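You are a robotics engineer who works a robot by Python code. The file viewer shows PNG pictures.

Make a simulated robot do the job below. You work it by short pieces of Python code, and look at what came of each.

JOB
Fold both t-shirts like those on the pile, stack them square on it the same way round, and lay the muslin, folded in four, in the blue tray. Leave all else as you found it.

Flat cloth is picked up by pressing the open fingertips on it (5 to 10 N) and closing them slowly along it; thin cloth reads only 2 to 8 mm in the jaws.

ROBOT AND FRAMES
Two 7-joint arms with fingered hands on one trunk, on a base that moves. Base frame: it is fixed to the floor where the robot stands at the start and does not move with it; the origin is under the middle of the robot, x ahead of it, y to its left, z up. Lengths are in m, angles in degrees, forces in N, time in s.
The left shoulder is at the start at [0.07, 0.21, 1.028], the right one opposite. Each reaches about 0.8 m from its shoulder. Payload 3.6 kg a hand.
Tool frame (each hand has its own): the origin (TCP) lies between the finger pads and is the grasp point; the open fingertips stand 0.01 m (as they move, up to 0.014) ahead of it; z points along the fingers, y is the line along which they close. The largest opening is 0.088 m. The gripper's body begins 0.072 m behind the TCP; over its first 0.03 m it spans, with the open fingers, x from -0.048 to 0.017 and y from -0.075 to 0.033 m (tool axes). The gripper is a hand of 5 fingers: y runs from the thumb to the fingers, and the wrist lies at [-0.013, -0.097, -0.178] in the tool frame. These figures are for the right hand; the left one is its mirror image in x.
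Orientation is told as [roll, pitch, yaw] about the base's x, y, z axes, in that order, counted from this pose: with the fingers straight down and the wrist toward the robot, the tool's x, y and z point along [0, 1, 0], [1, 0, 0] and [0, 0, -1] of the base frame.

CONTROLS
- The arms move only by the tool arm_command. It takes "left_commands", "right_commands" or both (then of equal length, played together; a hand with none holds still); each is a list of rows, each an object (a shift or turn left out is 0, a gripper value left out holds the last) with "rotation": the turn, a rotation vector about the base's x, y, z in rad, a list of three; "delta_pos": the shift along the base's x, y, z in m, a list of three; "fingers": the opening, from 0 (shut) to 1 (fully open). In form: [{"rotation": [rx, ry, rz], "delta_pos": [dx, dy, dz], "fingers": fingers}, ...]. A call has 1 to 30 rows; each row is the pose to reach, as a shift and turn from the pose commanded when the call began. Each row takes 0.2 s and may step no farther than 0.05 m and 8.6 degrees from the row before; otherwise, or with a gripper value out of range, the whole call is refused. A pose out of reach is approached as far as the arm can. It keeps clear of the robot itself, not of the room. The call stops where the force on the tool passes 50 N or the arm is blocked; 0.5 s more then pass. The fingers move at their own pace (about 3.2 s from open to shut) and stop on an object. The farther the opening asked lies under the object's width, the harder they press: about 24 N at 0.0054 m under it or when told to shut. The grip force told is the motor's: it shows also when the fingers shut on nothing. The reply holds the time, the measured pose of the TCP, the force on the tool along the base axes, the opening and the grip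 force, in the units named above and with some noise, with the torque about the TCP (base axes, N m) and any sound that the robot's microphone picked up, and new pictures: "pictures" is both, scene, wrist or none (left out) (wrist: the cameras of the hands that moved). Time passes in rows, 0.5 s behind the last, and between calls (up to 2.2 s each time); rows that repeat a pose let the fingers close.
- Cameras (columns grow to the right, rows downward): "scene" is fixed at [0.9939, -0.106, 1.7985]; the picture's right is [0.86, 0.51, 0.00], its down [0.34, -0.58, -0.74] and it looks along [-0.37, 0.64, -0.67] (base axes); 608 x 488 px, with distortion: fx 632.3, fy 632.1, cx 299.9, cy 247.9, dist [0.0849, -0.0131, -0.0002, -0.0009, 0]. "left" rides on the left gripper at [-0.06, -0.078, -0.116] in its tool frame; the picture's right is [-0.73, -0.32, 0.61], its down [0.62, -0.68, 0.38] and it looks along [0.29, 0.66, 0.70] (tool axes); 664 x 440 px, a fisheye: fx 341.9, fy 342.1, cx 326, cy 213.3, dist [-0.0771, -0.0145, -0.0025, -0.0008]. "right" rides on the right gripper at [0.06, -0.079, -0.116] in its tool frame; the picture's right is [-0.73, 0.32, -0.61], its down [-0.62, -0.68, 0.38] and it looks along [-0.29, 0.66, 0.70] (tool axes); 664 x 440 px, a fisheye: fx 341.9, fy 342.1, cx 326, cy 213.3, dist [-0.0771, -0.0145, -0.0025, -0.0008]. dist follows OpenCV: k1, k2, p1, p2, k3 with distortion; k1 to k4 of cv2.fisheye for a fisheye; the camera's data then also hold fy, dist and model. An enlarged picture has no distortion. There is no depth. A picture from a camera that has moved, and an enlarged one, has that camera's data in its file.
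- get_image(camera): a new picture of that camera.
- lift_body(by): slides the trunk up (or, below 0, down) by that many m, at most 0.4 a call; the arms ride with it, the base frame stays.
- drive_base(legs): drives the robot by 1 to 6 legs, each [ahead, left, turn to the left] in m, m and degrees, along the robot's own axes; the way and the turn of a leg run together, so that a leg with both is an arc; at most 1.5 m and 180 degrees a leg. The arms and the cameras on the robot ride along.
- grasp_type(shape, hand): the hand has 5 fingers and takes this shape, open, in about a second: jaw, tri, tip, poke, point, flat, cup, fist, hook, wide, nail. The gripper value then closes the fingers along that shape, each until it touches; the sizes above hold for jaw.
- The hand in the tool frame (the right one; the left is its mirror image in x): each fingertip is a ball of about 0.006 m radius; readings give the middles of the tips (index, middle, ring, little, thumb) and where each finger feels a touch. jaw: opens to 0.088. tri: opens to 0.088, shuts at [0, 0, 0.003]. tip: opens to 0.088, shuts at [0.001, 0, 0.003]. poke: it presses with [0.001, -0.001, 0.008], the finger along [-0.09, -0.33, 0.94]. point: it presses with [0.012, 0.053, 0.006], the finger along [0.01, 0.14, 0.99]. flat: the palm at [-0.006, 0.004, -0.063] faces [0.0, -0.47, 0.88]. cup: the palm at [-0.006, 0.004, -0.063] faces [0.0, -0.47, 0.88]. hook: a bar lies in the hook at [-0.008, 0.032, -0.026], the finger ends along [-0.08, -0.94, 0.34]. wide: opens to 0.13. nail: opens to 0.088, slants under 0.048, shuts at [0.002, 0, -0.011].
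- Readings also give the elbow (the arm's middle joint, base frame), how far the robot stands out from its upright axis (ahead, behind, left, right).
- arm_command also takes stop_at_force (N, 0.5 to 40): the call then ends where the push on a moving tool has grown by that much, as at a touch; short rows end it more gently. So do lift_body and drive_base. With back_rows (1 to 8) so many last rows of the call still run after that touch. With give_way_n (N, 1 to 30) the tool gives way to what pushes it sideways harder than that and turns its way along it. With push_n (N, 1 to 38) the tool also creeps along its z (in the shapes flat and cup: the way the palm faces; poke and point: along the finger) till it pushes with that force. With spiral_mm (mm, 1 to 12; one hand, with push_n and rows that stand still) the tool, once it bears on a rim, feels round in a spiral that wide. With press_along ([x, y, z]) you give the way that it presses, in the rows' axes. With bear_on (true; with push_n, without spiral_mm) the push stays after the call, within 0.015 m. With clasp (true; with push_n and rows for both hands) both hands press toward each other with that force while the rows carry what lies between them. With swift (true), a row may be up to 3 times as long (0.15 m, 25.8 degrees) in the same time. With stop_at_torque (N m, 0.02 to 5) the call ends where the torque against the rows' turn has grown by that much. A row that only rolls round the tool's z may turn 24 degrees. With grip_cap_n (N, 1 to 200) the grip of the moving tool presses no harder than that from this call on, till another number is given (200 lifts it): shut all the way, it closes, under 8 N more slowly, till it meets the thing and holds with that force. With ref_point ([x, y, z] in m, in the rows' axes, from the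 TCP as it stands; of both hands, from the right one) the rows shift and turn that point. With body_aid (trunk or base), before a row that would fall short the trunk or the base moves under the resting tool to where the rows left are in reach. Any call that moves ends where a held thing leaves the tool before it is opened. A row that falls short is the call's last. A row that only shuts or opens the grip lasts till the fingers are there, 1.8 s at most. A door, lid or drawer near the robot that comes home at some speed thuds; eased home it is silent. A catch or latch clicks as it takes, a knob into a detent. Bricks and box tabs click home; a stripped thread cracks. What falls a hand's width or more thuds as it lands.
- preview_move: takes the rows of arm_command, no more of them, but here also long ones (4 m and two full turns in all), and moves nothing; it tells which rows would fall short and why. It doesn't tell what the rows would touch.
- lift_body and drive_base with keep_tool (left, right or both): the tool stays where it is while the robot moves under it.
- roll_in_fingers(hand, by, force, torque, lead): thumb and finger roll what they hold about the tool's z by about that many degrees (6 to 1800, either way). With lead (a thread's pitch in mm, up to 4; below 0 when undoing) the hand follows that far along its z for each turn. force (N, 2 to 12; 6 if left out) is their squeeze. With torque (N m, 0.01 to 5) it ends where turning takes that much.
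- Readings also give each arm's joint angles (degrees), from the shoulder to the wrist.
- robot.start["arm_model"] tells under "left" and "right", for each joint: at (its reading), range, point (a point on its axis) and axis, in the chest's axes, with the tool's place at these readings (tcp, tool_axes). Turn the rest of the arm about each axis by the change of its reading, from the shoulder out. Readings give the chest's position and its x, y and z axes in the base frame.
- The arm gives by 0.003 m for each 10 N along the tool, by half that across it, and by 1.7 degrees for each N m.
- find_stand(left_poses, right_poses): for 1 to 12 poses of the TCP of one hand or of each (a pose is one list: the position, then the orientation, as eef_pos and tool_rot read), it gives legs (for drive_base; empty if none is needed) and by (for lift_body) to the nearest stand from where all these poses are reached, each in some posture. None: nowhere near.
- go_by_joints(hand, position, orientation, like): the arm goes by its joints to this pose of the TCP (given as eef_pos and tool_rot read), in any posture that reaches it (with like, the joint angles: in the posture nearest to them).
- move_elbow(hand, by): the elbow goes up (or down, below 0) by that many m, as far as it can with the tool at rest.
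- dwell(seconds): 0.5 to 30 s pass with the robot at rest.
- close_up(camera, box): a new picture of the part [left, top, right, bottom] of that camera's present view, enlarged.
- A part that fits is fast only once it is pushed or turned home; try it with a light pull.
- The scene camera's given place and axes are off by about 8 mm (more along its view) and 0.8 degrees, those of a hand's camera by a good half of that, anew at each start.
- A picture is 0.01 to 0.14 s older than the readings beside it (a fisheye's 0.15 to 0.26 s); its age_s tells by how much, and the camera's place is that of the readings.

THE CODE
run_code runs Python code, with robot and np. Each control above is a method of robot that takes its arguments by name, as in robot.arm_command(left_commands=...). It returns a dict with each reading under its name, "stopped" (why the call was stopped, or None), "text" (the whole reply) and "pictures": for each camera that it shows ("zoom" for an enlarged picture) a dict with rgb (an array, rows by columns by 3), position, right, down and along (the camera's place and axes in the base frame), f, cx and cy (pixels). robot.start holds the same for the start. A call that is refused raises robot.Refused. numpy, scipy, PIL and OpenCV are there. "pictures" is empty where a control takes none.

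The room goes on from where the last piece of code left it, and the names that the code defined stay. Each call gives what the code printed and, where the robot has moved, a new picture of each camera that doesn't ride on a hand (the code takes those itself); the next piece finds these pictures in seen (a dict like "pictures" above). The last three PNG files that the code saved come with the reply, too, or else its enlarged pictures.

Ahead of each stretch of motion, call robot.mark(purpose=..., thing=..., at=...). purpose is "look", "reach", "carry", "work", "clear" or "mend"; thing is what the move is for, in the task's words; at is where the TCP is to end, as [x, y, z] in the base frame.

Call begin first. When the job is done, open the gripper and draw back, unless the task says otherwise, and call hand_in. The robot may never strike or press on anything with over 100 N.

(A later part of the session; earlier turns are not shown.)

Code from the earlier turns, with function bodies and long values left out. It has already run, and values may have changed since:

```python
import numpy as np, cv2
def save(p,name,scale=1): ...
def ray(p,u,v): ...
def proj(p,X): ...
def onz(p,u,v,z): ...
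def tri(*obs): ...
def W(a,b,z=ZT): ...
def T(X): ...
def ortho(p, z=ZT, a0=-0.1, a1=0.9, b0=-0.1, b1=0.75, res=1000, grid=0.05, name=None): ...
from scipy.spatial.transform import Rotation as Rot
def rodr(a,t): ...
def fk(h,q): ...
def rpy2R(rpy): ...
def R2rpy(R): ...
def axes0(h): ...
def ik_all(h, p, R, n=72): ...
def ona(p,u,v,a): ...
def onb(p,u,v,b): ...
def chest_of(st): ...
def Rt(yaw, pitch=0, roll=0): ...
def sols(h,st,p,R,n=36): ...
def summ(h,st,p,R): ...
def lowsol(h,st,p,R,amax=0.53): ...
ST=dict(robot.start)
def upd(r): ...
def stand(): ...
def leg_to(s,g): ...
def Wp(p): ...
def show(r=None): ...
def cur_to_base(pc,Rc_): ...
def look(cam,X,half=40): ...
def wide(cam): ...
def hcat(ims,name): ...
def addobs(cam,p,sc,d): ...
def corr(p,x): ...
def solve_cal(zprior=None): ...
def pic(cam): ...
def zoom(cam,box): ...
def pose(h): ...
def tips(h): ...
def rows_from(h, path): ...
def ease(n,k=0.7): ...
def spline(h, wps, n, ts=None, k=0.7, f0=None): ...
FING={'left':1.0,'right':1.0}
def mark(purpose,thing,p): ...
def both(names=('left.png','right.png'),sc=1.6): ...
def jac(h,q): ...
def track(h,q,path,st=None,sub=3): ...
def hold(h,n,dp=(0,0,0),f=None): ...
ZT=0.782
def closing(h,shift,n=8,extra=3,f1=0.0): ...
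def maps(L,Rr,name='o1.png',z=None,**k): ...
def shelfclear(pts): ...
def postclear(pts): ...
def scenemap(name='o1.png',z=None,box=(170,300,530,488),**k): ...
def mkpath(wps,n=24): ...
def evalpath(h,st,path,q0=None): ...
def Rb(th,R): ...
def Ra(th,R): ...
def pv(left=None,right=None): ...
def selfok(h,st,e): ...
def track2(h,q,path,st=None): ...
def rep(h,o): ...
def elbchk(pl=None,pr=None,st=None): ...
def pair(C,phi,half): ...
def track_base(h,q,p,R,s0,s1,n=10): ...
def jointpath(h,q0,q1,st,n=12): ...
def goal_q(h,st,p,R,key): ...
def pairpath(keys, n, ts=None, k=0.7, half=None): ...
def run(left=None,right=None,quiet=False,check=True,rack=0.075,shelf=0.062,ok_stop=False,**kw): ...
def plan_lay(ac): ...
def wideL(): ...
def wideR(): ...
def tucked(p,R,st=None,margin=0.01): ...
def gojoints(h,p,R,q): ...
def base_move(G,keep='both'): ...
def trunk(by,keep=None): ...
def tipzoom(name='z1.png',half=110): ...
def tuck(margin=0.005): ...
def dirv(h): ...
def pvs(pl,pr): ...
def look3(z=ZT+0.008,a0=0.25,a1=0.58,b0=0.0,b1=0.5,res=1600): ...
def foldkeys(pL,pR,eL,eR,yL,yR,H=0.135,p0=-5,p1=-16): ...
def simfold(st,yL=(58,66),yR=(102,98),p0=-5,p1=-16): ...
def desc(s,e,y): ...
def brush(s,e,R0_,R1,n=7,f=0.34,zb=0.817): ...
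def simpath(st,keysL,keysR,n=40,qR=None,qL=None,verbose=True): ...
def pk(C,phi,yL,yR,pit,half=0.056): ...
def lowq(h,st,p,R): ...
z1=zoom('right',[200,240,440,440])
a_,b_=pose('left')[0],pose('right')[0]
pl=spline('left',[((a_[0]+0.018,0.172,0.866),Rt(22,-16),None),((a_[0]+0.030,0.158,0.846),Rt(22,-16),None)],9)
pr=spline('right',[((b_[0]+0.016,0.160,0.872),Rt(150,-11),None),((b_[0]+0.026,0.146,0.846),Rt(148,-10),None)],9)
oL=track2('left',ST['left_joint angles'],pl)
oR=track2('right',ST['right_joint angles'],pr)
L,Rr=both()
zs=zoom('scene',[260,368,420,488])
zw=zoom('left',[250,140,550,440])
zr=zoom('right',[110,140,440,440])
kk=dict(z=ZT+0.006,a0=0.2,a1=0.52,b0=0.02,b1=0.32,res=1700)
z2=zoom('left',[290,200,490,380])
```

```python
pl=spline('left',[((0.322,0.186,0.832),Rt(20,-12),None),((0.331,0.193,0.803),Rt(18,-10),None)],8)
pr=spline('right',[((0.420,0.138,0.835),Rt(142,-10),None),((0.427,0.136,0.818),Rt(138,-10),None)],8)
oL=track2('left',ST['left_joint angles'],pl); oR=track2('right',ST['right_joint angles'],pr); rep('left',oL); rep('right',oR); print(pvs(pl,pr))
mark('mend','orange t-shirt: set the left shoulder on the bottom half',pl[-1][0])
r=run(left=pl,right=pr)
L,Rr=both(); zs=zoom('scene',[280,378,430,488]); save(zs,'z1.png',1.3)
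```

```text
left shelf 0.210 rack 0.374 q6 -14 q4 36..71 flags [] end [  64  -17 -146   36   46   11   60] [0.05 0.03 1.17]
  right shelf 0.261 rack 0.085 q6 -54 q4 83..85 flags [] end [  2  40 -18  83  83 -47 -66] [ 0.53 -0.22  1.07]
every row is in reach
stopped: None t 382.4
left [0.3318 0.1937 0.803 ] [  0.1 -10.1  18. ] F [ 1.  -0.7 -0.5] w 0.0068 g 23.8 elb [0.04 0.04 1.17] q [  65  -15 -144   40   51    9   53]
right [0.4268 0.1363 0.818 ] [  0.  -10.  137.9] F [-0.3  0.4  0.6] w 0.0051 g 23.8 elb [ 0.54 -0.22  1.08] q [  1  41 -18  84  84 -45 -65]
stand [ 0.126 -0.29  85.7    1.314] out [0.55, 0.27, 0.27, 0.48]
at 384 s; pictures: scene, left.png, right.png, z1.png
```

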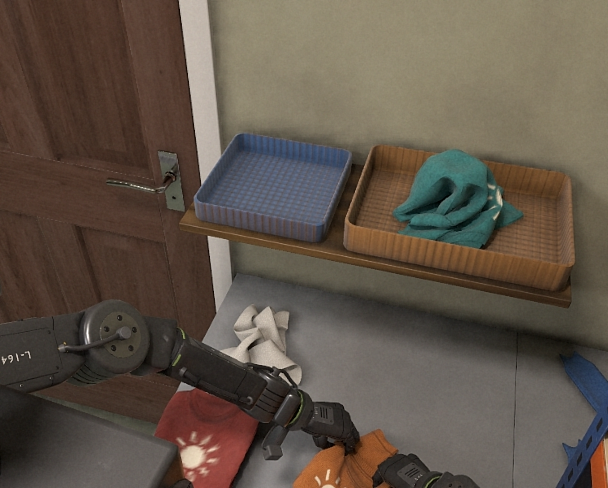

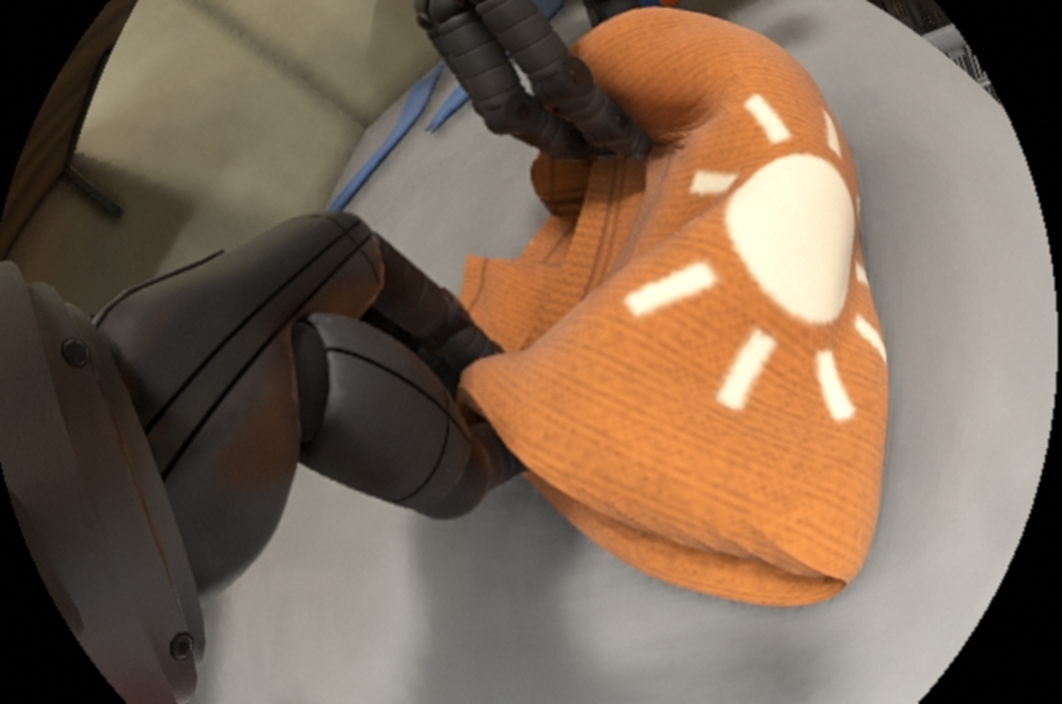

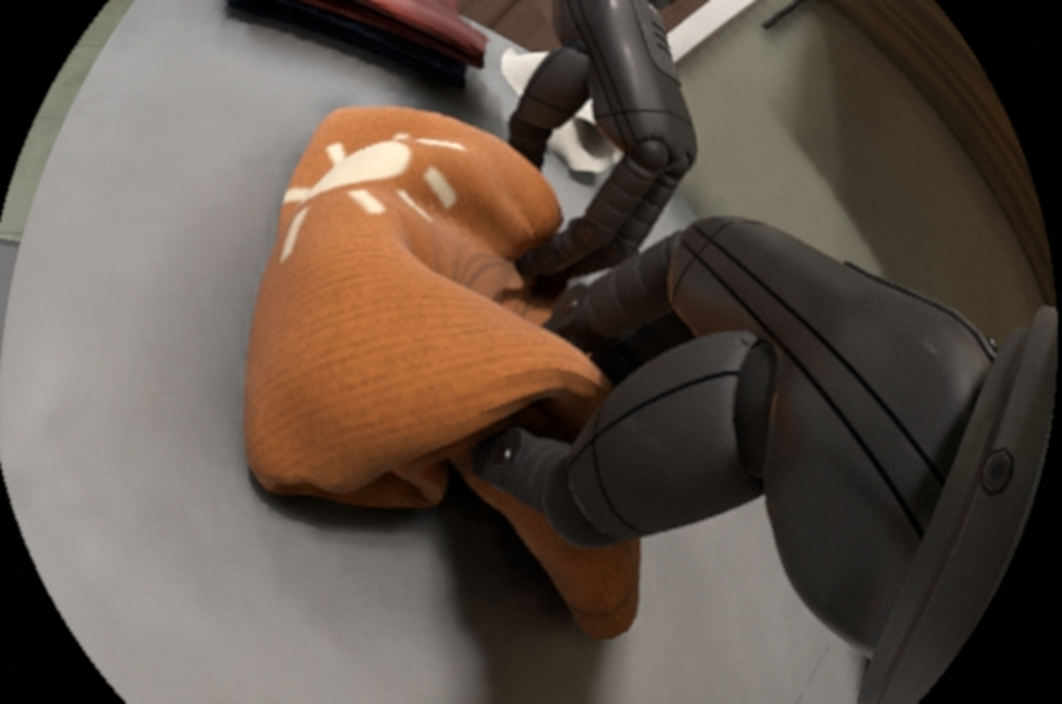

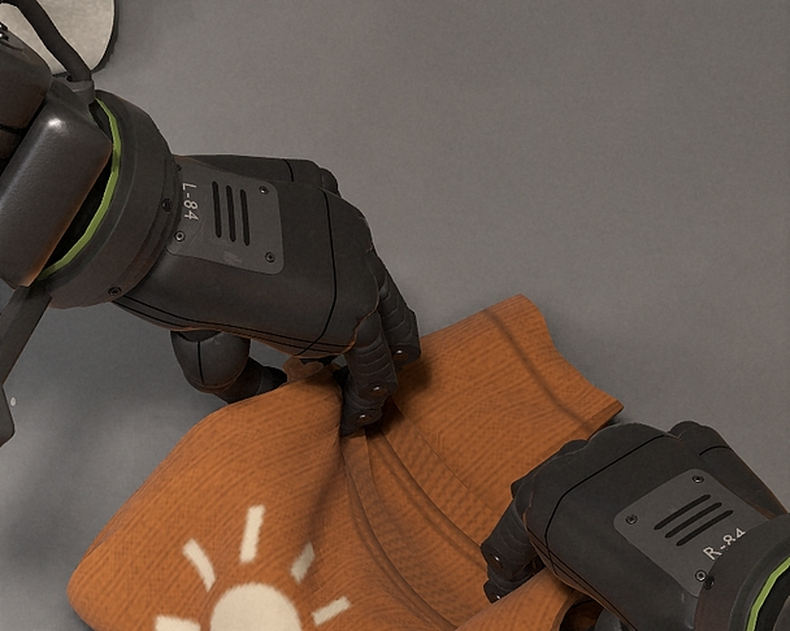

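```python
r=run(left=hold('left',5,(0,0,-0.007)),push_n=4,press_along=[0,0,-1],quiet=True,check=False); print(pose('left')[0],r['left_force'])
zl_=pose('left')[0][2]-0.0008
pl=spline('left',[((0.305,0.210,zl_),Rt(22,-10),None),((0.276,0.222,zl_),Rt(26,-10),None)],11)
pr=spline('right',[((0.415,0.175,0.816),Rt(148,-10),None),((0.390,0.215,0.814),Rt(160,-10),None)],11)
oL=track2('left',ST['left_joint angles'],pl); oR=track2('right',ST['right_joint angles'],pr); rep('left',oL); rep('right',oR); print(pvs(pl,pr))
mark('mend','orange t-shirt: turn the bottom half back square',pl[-1][0])
r=run(left=pl,right=pr)
L,Rr=both(); zs=zoom('scene',[280,368,420,488]); save(zs,'z1.png',1.3)
```

```text
[0.3317 0.1943 0.7936] [0.9, 0.1, 3.3]
  left shelf 0.210 rack 0.378 q6 3 q4 30..43 flags [] end [  61   -5 -128   43   26    3   65] [-0.01  0.05  1.15]
  right shelf 0.196 rack 0.088 q6 -66 q4 49..81 flags [] end [ 30  27 -28  49  88 -66 -92] [ 0.48 -0.08  1.08]
every row is in reach
stopped: None t 390.4
left [0.2764 0.2215 0.7935] [  0.  -10.2  25.7] F [ 2.9 -0.1  4.5] w 0.0048 g 23.9 elb [-0.02  0.05  1.15] q [  61   -3 -126   46   35    1   54]
right [0.3898 0.2148 0.814 ] [ 1.000e-01 -9.900e+00  1.596e+02] F [ 0.1 -1.3  0.2] w 0.0051 g 23.5 elb [ 0.48 -0.09  1.08] q [ 28  28 -28  53  88 -65 -90]
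stand [ 0.126 -0.29  85.7    1.313] out [0.57, 0.27, 0.27, 0.42]
at 392 s; pictures: scene, left.png, right.png, z1.png
```

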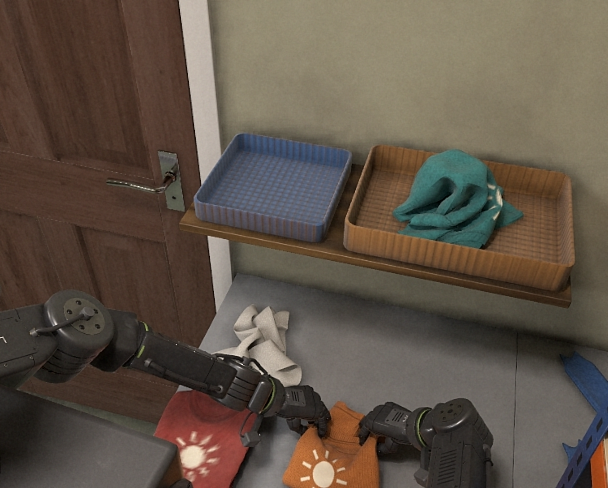

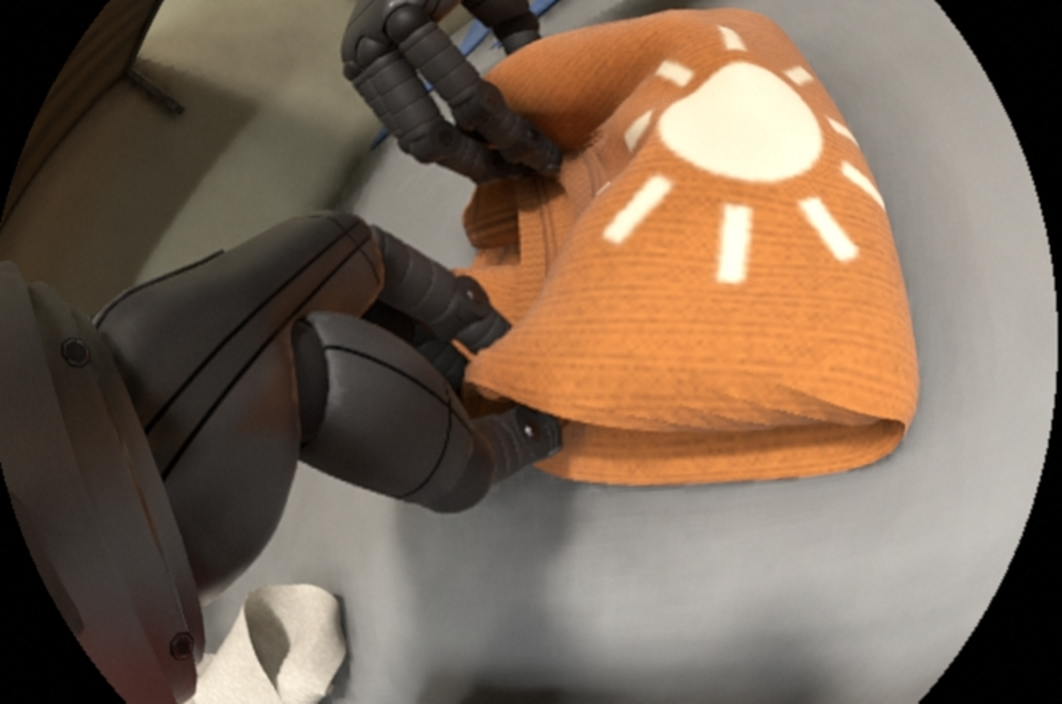

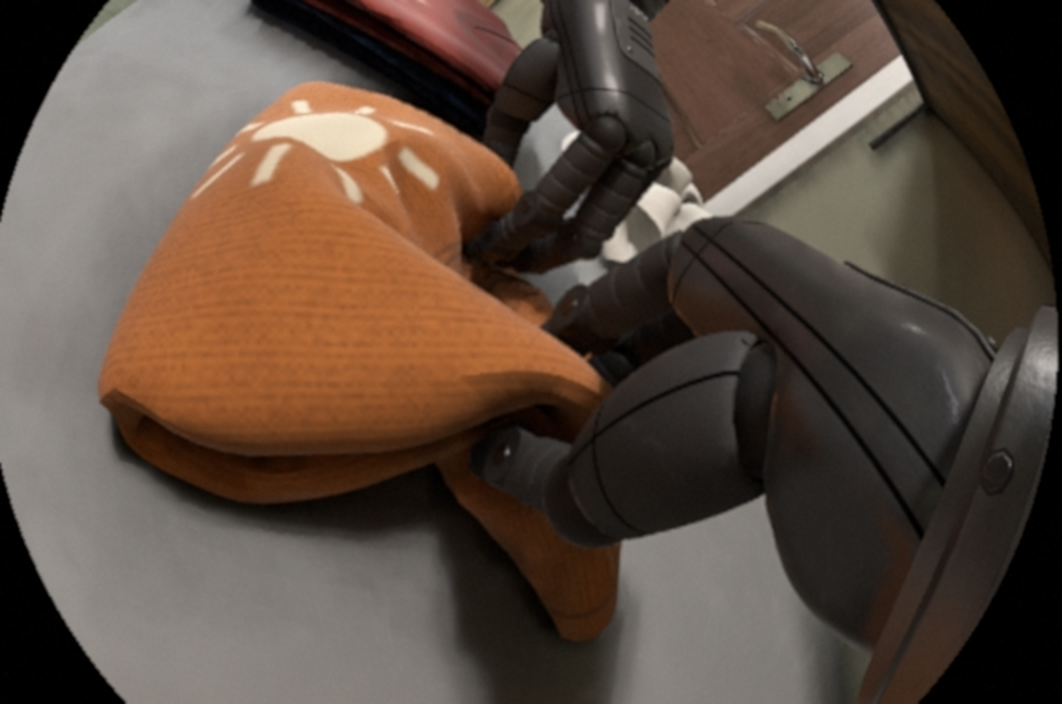

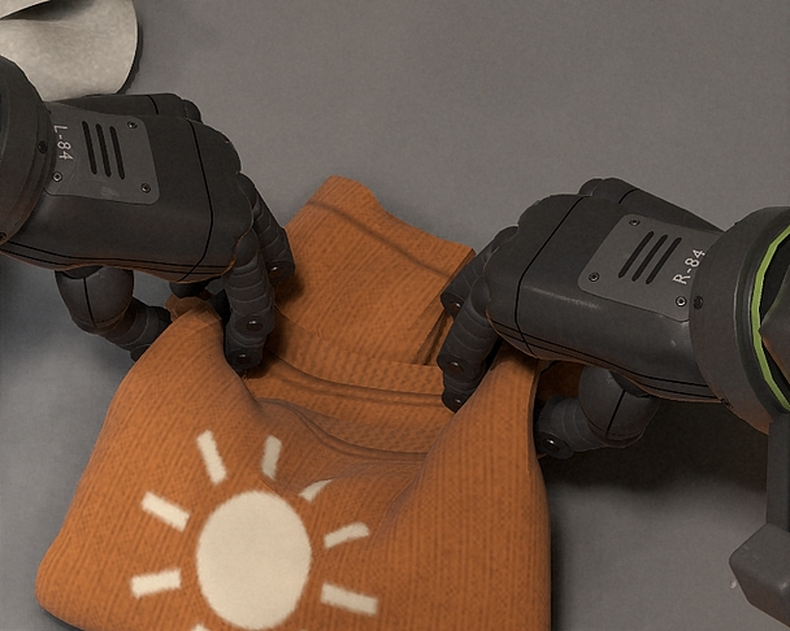

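```python
RL=Rt(8,-14)
pl=spline('left',[((0.272,0.222,0.797),Rt(22,-11),0.2),((0.270,0.222,0.803),Rt(14,-13),0.45),((0.274,0.223,0.805),RL,0.62)],9,ts=[0.35,0.7,1],k=0.2); pl+=[pl[-1]]*2
print(pvs(pl,None))
mark('mend','orange t-shirt: regrip the left edge with all layers',pl[-1][0])
r=run(left=pl); print(tips('left'))
L=pic('left'); save(L,'left.png',1.6)
z2=zoom('left',[270,230,450,410]); save(z2,'z2.png',1.3)
zs=zoom('scene',[280,378,400,478]); ortho(zs,z=ZT+0.008,a0=0.2,a1=0.45,b0=0.12,b1=0.34,res=3000,name='o1.png')
```

```text
every row is in reach
stopped: None t 394.7
left [0.2732 0.2229 0.8033] [  0.1 -13.8   8.2] F [ 0.3  0.2 -1. ] w 0.0537 g 0.0 elb [-0.01  0.05  1.15] q [  62   -6 -132   33   16   26   67]
right [0.3905 0.2152 0.8137] [ 1.0e-01 -1.0e+01  1.6e+02] F [ 0.7 -0.8  0.2] w 0.0049 g 24.0 elb [ 0.48 -0.09  1.08] q [ 28  28 -28  52  88 -65 -91]
stand [ 0.126 -0.29  85.7    1.314] out [0.57, 0.27, 0.27, 0.42]
[[0.30615028 0.22260186 0.80820202]
 [0.30405013 0.23664464 0.80892974]
 [0.30192291 0.24987421 0.81023878]
 [0.29933002 0.26271611 0.82161474]
 [0.24172952 0.21958201 0.79285778]]
at 395 s; pictures: scene, left.png, z2.png, o1.png
```

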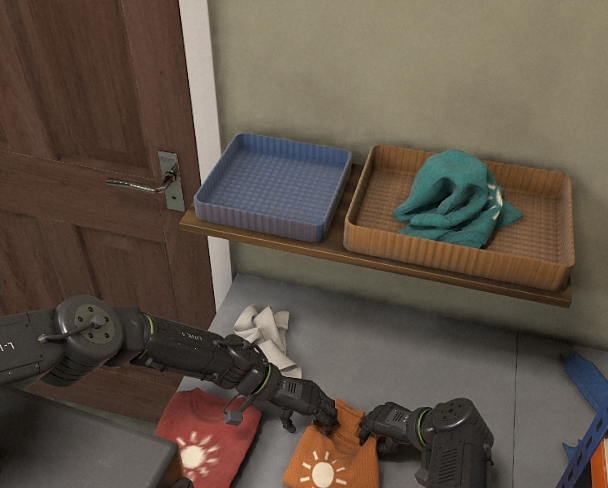

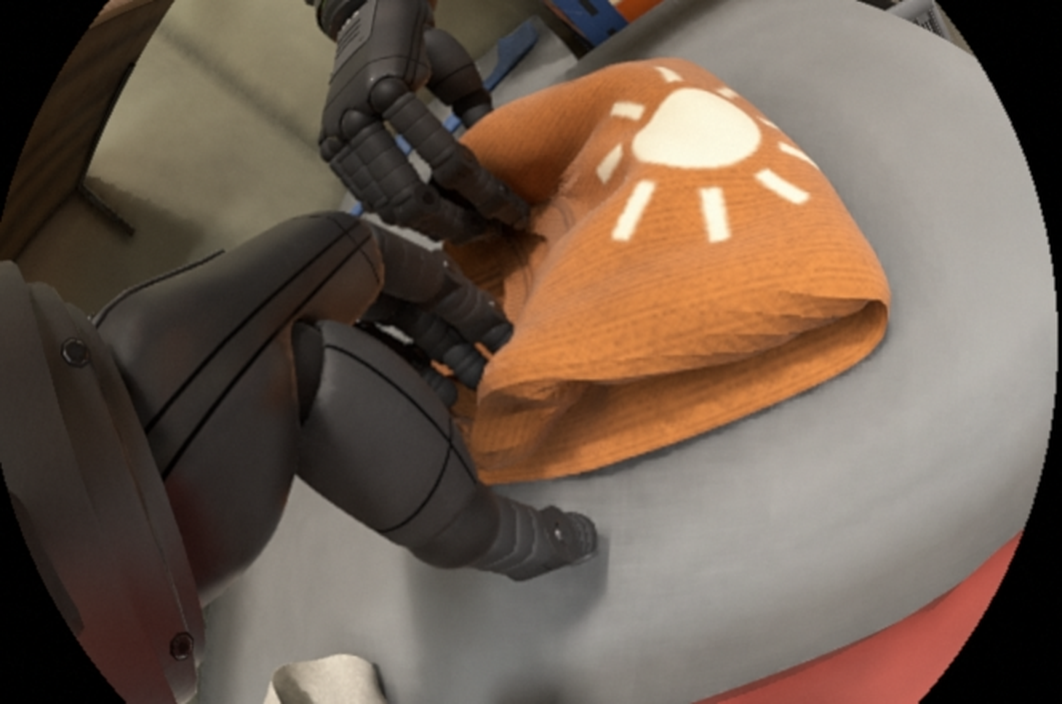

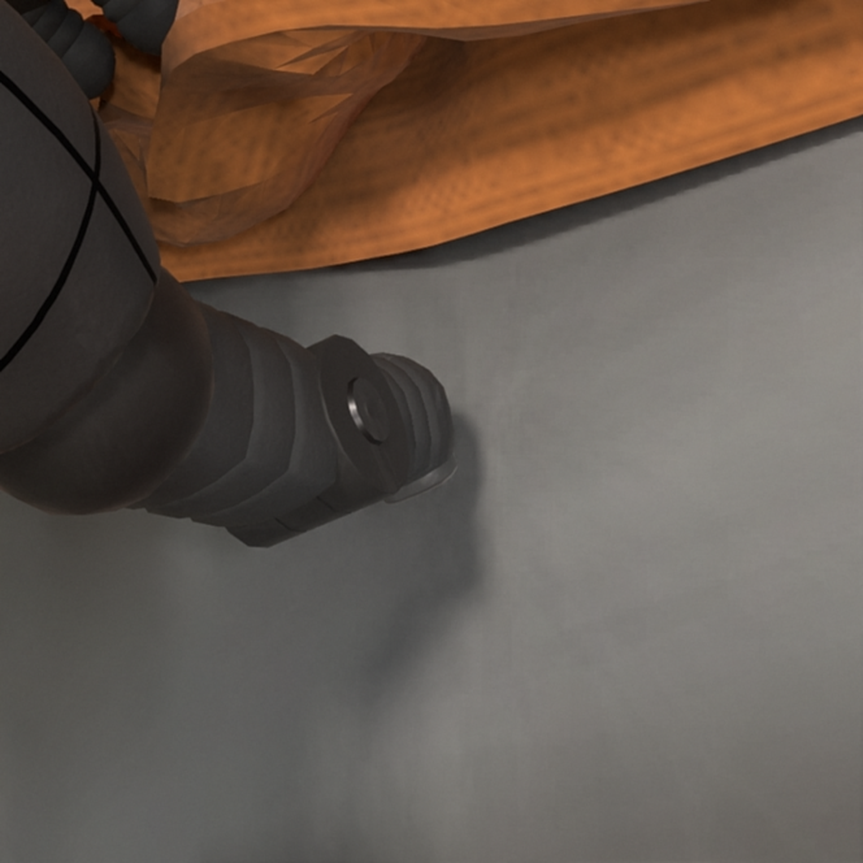

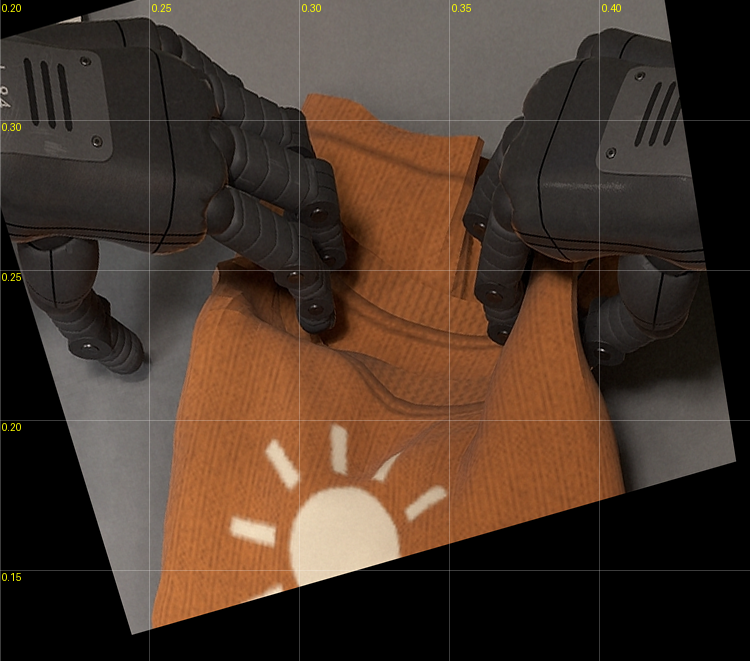

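```python
for (u,v) in [(330,265),(430,245),(540,213),(700,165)]: print([np.round(T(onz(z2,u/1.3,v/1.3,z)),3) for z in (0.785,0.789)])
RL=Rt(6,-11)
pl=spline('left',[((0.277,0.212,0.803),RL,0.6),((0.278,0.209,0.7975),RL,0.6)],4); pl+=[pl[-1]]*3
mark('mend','orange t-shirt: regrip the left edge with all layers',(0.288,0.21,0.792))
r=run(left=pl,push_n=6,press_along=[0,0,-1],quiet=True,check=False); print(pose('left')[0],r['left_force'],tips('left')[:,2])
p0=pose('left')[0]
pl=spline('left',[(p0+[0.007,0.001,-0.002],Rt(6,-16),0.32)],6,k=0.1); pl+=[pl[-1]]
r=run(left=pl,push_n=6,press_along=[0,0,-1],check=False,ok_stop=True); print(tips('left'))
z2=zoom('left',[260,200,440,380]); save(z2,'z2.png',1.3)
```

```text
[array([0.268, 0.232, 0.785]), array([0.265, 0.23 , 0.789])]
[array([0.264, 0.217, 0.785]), array([0.26 , 0.215, 0.789])]
[array([0.26 , 0.202, 0.785]), array([0.257, 0.2  , 0.789])]
[array([0.256, 0.183, 0.785]), array([0.253, 0.182, 0.789])]
[0.2765 0.211  0.7963] [-1.3, 2.5, 7.4] [0.79898013 0.79996708 0.80170041 0.81277748 0.78793382]
stopped: None t 398.7
left [0.2852 0.2102 0.7915] [ -0.6 -16.5   6.1] F [0.9 0.1 3.3] w 0.0185 g 2.5 elb [0.02 0.02 1.13] q [  55  -11 -131   20   15   34   65]
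right [0.3905 0.215  0.8138] [ 1.0e-01 -9.9e+00  1.6e+02] F [ 0.3 -0.4 -0.3] w 0.0049 g 24.0 elb [ 0.48 -0.09  1.08] q [ 28  28 -28  52  88 -65 -91]
stand [ 0.126 -0.29  85.7    1.314] out [0.57, 0.27, 0.27, 0.42]
[[0.30028288 0.20715331 0.79266383]
 [0.3005246  0.22026087 0.79383994]
 [0.29489355 0.23425981 0.79434088]
 [0.29342359 0.24759462 0.8057585 ]
 [0.27858047 0.20889656 0.79024586]]
at 399 s; pictures: scene, z2.png
```

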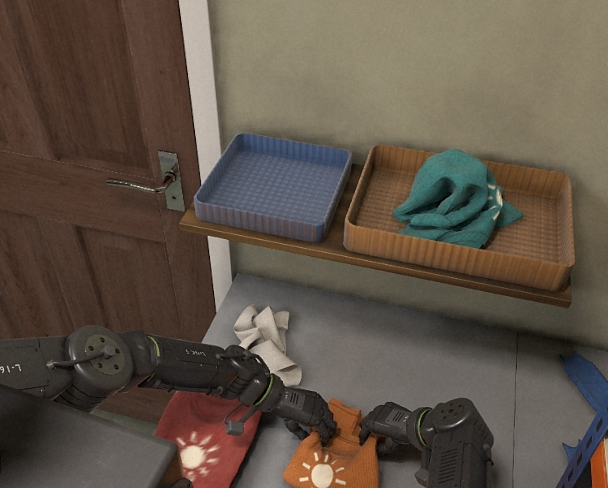

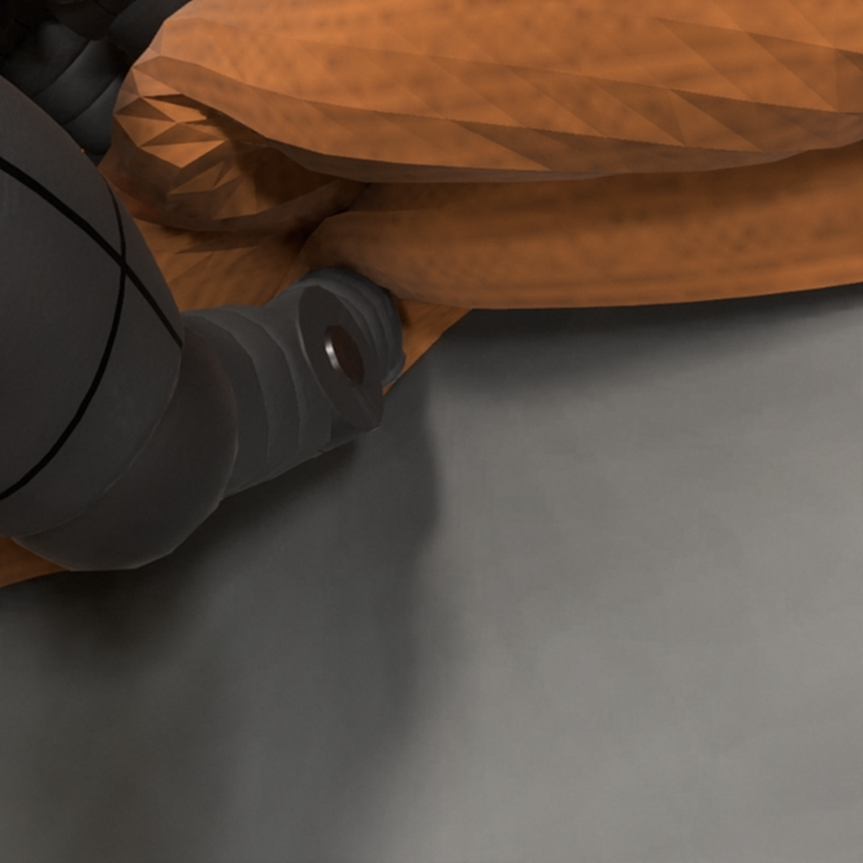

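```python
p0=pose('left')[0]; FING['left']=0.24
pl=spline('left',[(p0+[0.001,0.0,-0.001],Rt(8,-20),0.0)],5,k=0.1); pl+=[pl[-1]]*3
r=run(left=pl,push_n=6,press_along=[0,0,-1],check=False,ok_stop=True)
if not r.get('stopped'):
    a_,b_=pose('left')[0],pose('right')[0]
    mark('carry','orange t-shirt: lift the packet',(0.28,0.21,0.828))
    r=run(left=spline('left',[((0.280,0.210,0.826),Rt(14,-18),None)],6),right=spline('right',[((0.390,0.212,0.828),None,None)],6))
L,Rr=both()
```

```text
stopped: None t 400.7
left [0.2866 0.2103 0.791 ] [  0.  -20.2   8.1] F [1.3 0.5 5.9] w 0.0104 g 23.8 elb [0.01 0.02 1.12] q [  54   -9 -126   22   18   32   58]
right [0.3902 0.2147 0.8141] [  0.   -9.9 160. ] F [ 0.7 -0.3 -0.3] w 0.0049 g 24.5 elb [ 0.48 -0.09  1.08] q [ 28  28 -28  52  88 -65 -91]
stand [ 0.126 -0.29  85.7    1.314] out [0.57, 0.27, 0.27, 0.42]
stopped: None t 402.4
left [0.2795 0.2087 0.8241] [  0.3 -17.8  13.7] F [ 1.9  0.1 -2. ] w 0.0095 g 24.2 elb [-0.05  0.06  1.16] q [  62    3 -120   53   20   11   55]
right [0.3897 0.2118 0.8273] [ 1.0e-01 -1.0e+01  1.6e+02] F [-1.1 -0.2  0.3] w 0.0049 g 23.9 elb [ 0.49 -0.1   1.08] q [ 27  30 -27  58  87 -66 -87]
stand [ 0.126 -0.29  85.7    1.314] out [0.57, 0.27, 0.28, 0.43]
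at 403 s; pictures: scene, left.png, right.png
```

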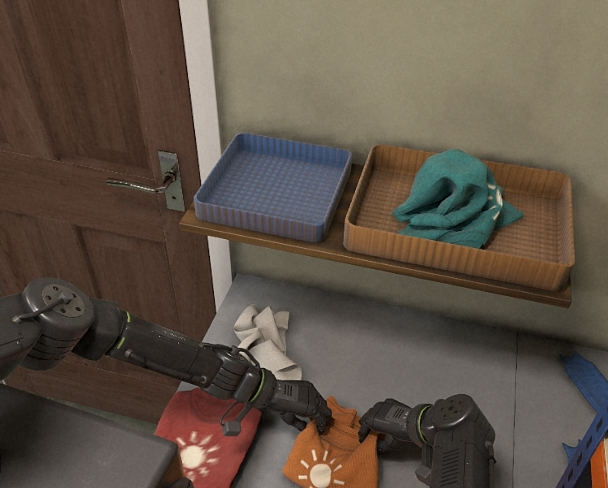

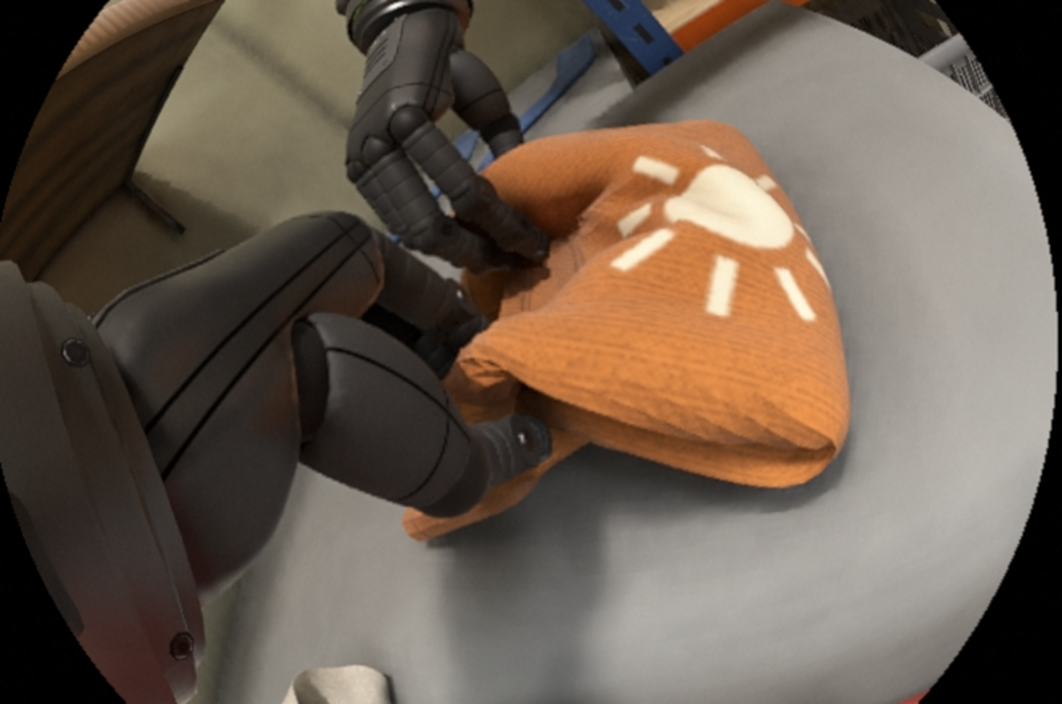

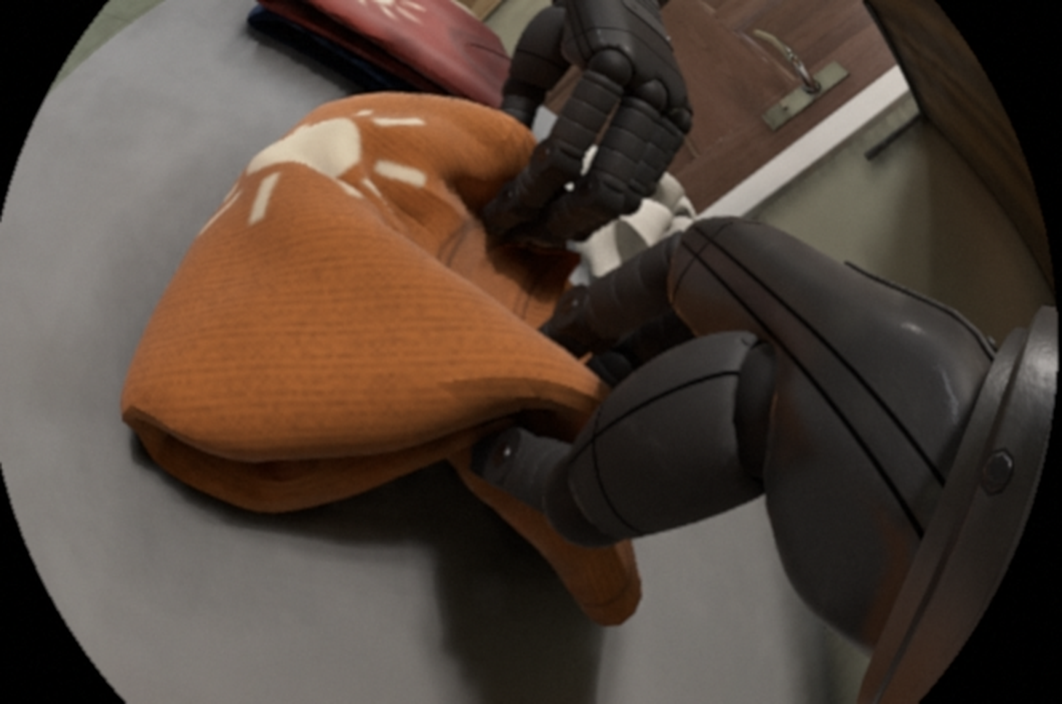

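```python
mark('carry','orange t-shirt: lift the packet over the pile height',(0.275,0.195,0.955))
pl=spline('left',[((0.274,0.197,0.872),Rt(16,-14),None)],5); pr=spline('right',[((0.384,0.197,0.872),Rt(160,-10),None)],5)
r=run(left=pl,right=pr,quiet=True)
trunk(0.083); show(ST) if False else None; print(stand(),pose('left')[0],pose('right')[0])
L,Rr=both(); zs=zoom('scene',[250,358,420,488]); save(zs,'z1.png',1.3)
```

```text
(np.float64(0.1256), np.float64(-0.2905), 85.7, 1.3966) [0.2736 0.1974 0.9548] [0.3843 0.1976 0.9552]
at 406 s; pictures: scene, left.png, right.png, z1.png
```

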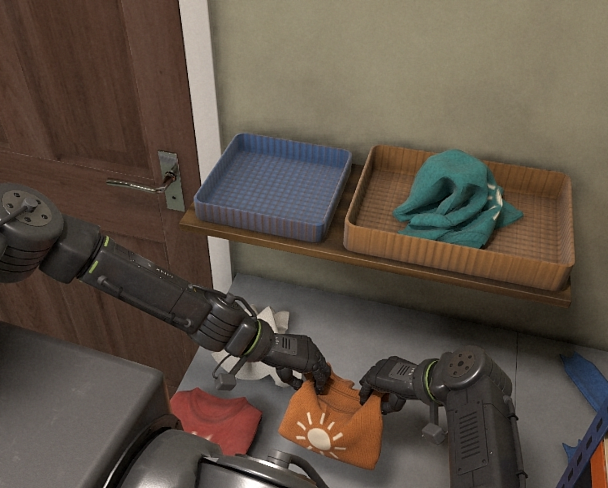

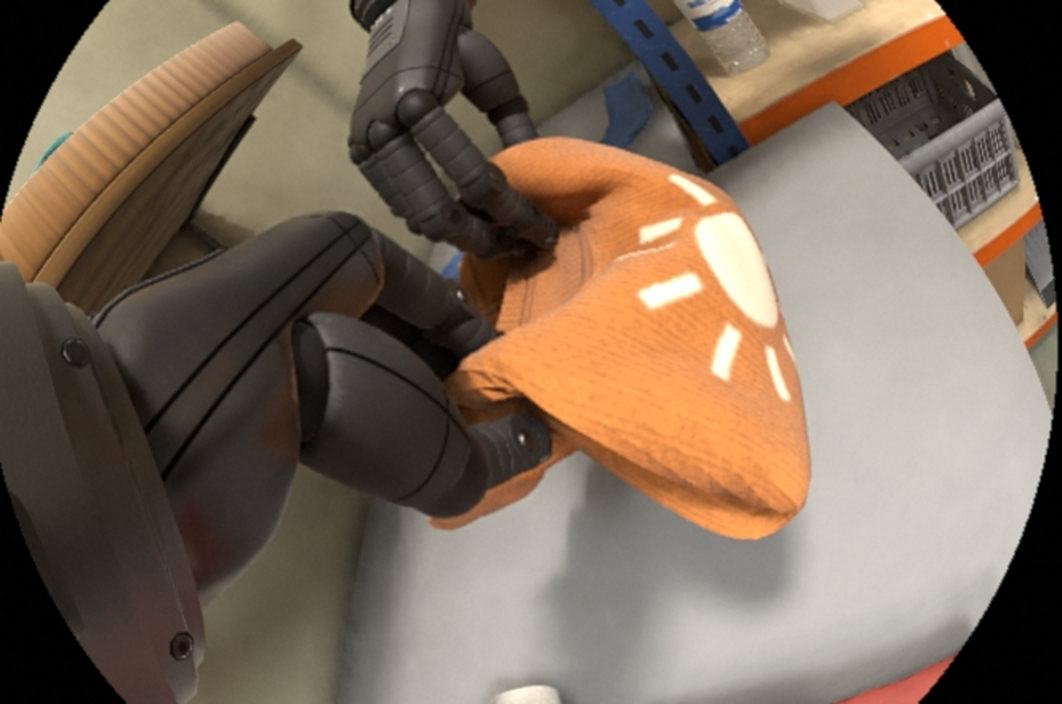

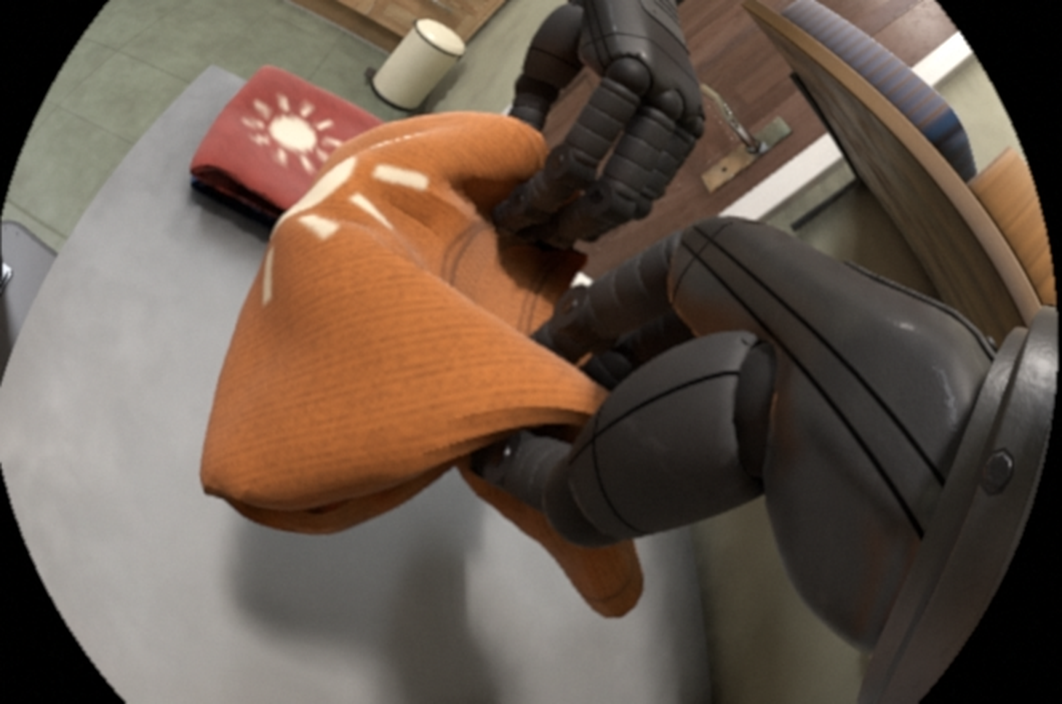

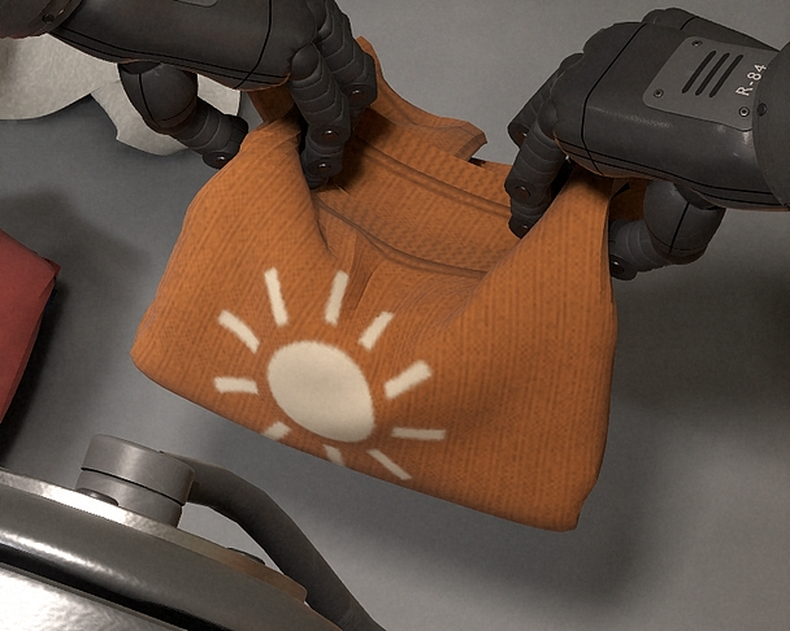

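```python
def tt(*o):
    X=tri(*o); return np.round(T(X[0]),3),X[1]
print('fold left',tt((L,803/1.6,508/1.6),(zs,133/1.3,362/1.3)))
print('fold right',tt((Rr,205/1.6,488/1.6),(zs,573/1.3,529/1.3)))
print('hem left',tt((L,432/1.6,521/1.6),(zs,362/1.3,38/1.3)))
print('hem right',[np.round(T(onz(Rr,615/1.6,612/1.6,z)),3) for z in (0.91,0.93,0.95)])
print('sun',tt((L,736/1.6,268/1.6),(zs,322/1.3,392/1.3)))
```

```text
fold left (array([0.242, 0.138, 0.912]), [0.0007, 0.0007])
fold right (array([0.398, 0.128, 0.897]), [0.0006, 0.0006])
hem left (array([0.285, 0.292, 0.914]), [0.0005, 0.0005])
hem right [array([0.416, 0.287, 0.91 ]), array([0.421, 0.262, 0.93 ]), array([0.426, 0.238, 0.95 ])]
sun (array([0.31 , 0.131, 0.938]), [0.0009, 0.0009])
at 406 s; pictures: none, as the robot has not moved
```

```python
GL=pose('left'); GR=pose('right'); GC=(GL[0]+GR[0])/2
def rigid(C,dphi,tilt,spread=0.0):
    M=Rot.from_euler('z',dphi,degrees=True).as_matrix()@Rot.from_euler('x',tilt,degrees=True).as_matrix()
    out=[]
    for (p,R),s in ((GL,-1),(GR,1)): out.append((np.array(C)+M@(p-GC+np.array([s*spread,0,0])),M@R,None))
    return out
ks=[rigid((0.22,0.15,0.955),3,10),rigid((0.094,0.108,0.935),6,20)]
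pl=spline('left',[k[0] for k in ks],14); pr=spline('right',[k[1] for k in ks],14)
oL=track2('left',ST['left_joint angles'],pl); oR=track2('right',ST['right_joint angles'],pr); rep('left',oL); rep('right',oR); print(pvs(pl,pr))
k2=[rigid((0.094,0.108,0.935),6,20),rigid((0.094,0.115,0.895),6,20),rigid((0.094,0.155,0.86),6,12),rigid((0.094,0.16,0.838),6,0),rigid((0.094,0.16,0.838),6,0,0.04)]
simpath(stand(),[k[0][:2] for k in k2],[k[1][:2] for k in k2],20,qR=oR[-1][0],qL=oL[-1][0]); None
```

```text
  left shelf 0.157 rack 0.447 q6 -17 q4 72..108 flags [] end [ 26  56 -81 108 -33 -11  55] [-0.31 -0.1   1.22]
  right shelf 0.158 rack 0.104 q6 -66 q4 73..100 flags [] end [  5  21 -39  99  54 -41 -66] [ 0.44 -0.2   1.11]
every row is in reach
  left shelf 0.258 rack 0.669 q6 -11 q4 71..108 flags [] end [ 35  43 -86  71 -27  19  69] [-0.25 -0.05  1.2 ]
  right shelf 0.208 rack 0.178 q6 -50 q4 54..99 flags [] end [ 24  12 -40  54  77 -50 -83] [ 0.4  -0.1   1.13]
at 406 s; pictures: scene
```

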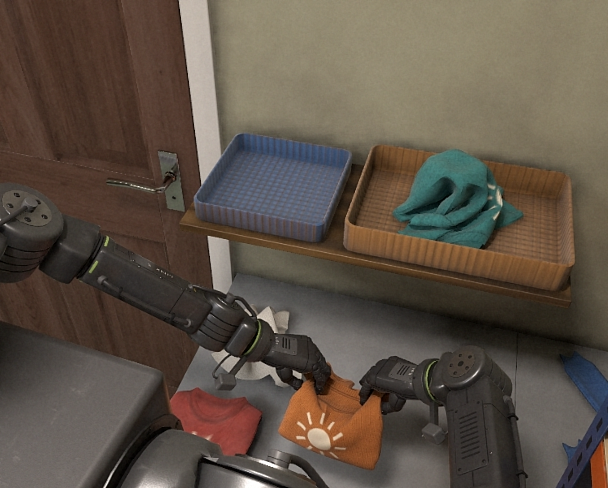

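```python
mark('carry','orange t-shirt: onto the pile',ks[-1][0][0])
r=run(left=pl,right=pr)
L,Rr=both()
```

```text
stopped: None t 410.2
left [0.0385 0.1024 0.9352] [ 20.1 -18.6  16.5] F [ 0.7  1.  -1.4] w 0.0092 g 23.9 elb [-0.31 -0.1   1.22] q [ 27  56 -82 109 -33 -12  56]
right [0.1488 0.1134 0.9359] [-19.5 -15.9 170.3] F [-0.3 -1.6 -0.2] w 0.0041 g 24.2 elb [ 0.44 -0.2   1.11] q [  4  22 -39 100  52 -41 -64]
stand [ 0.126 -0.29  85.7    1.396] out [0.44, 0.27, 0.52, 0.38]
at 410 s; pictures: scene, left.png, right.png
```

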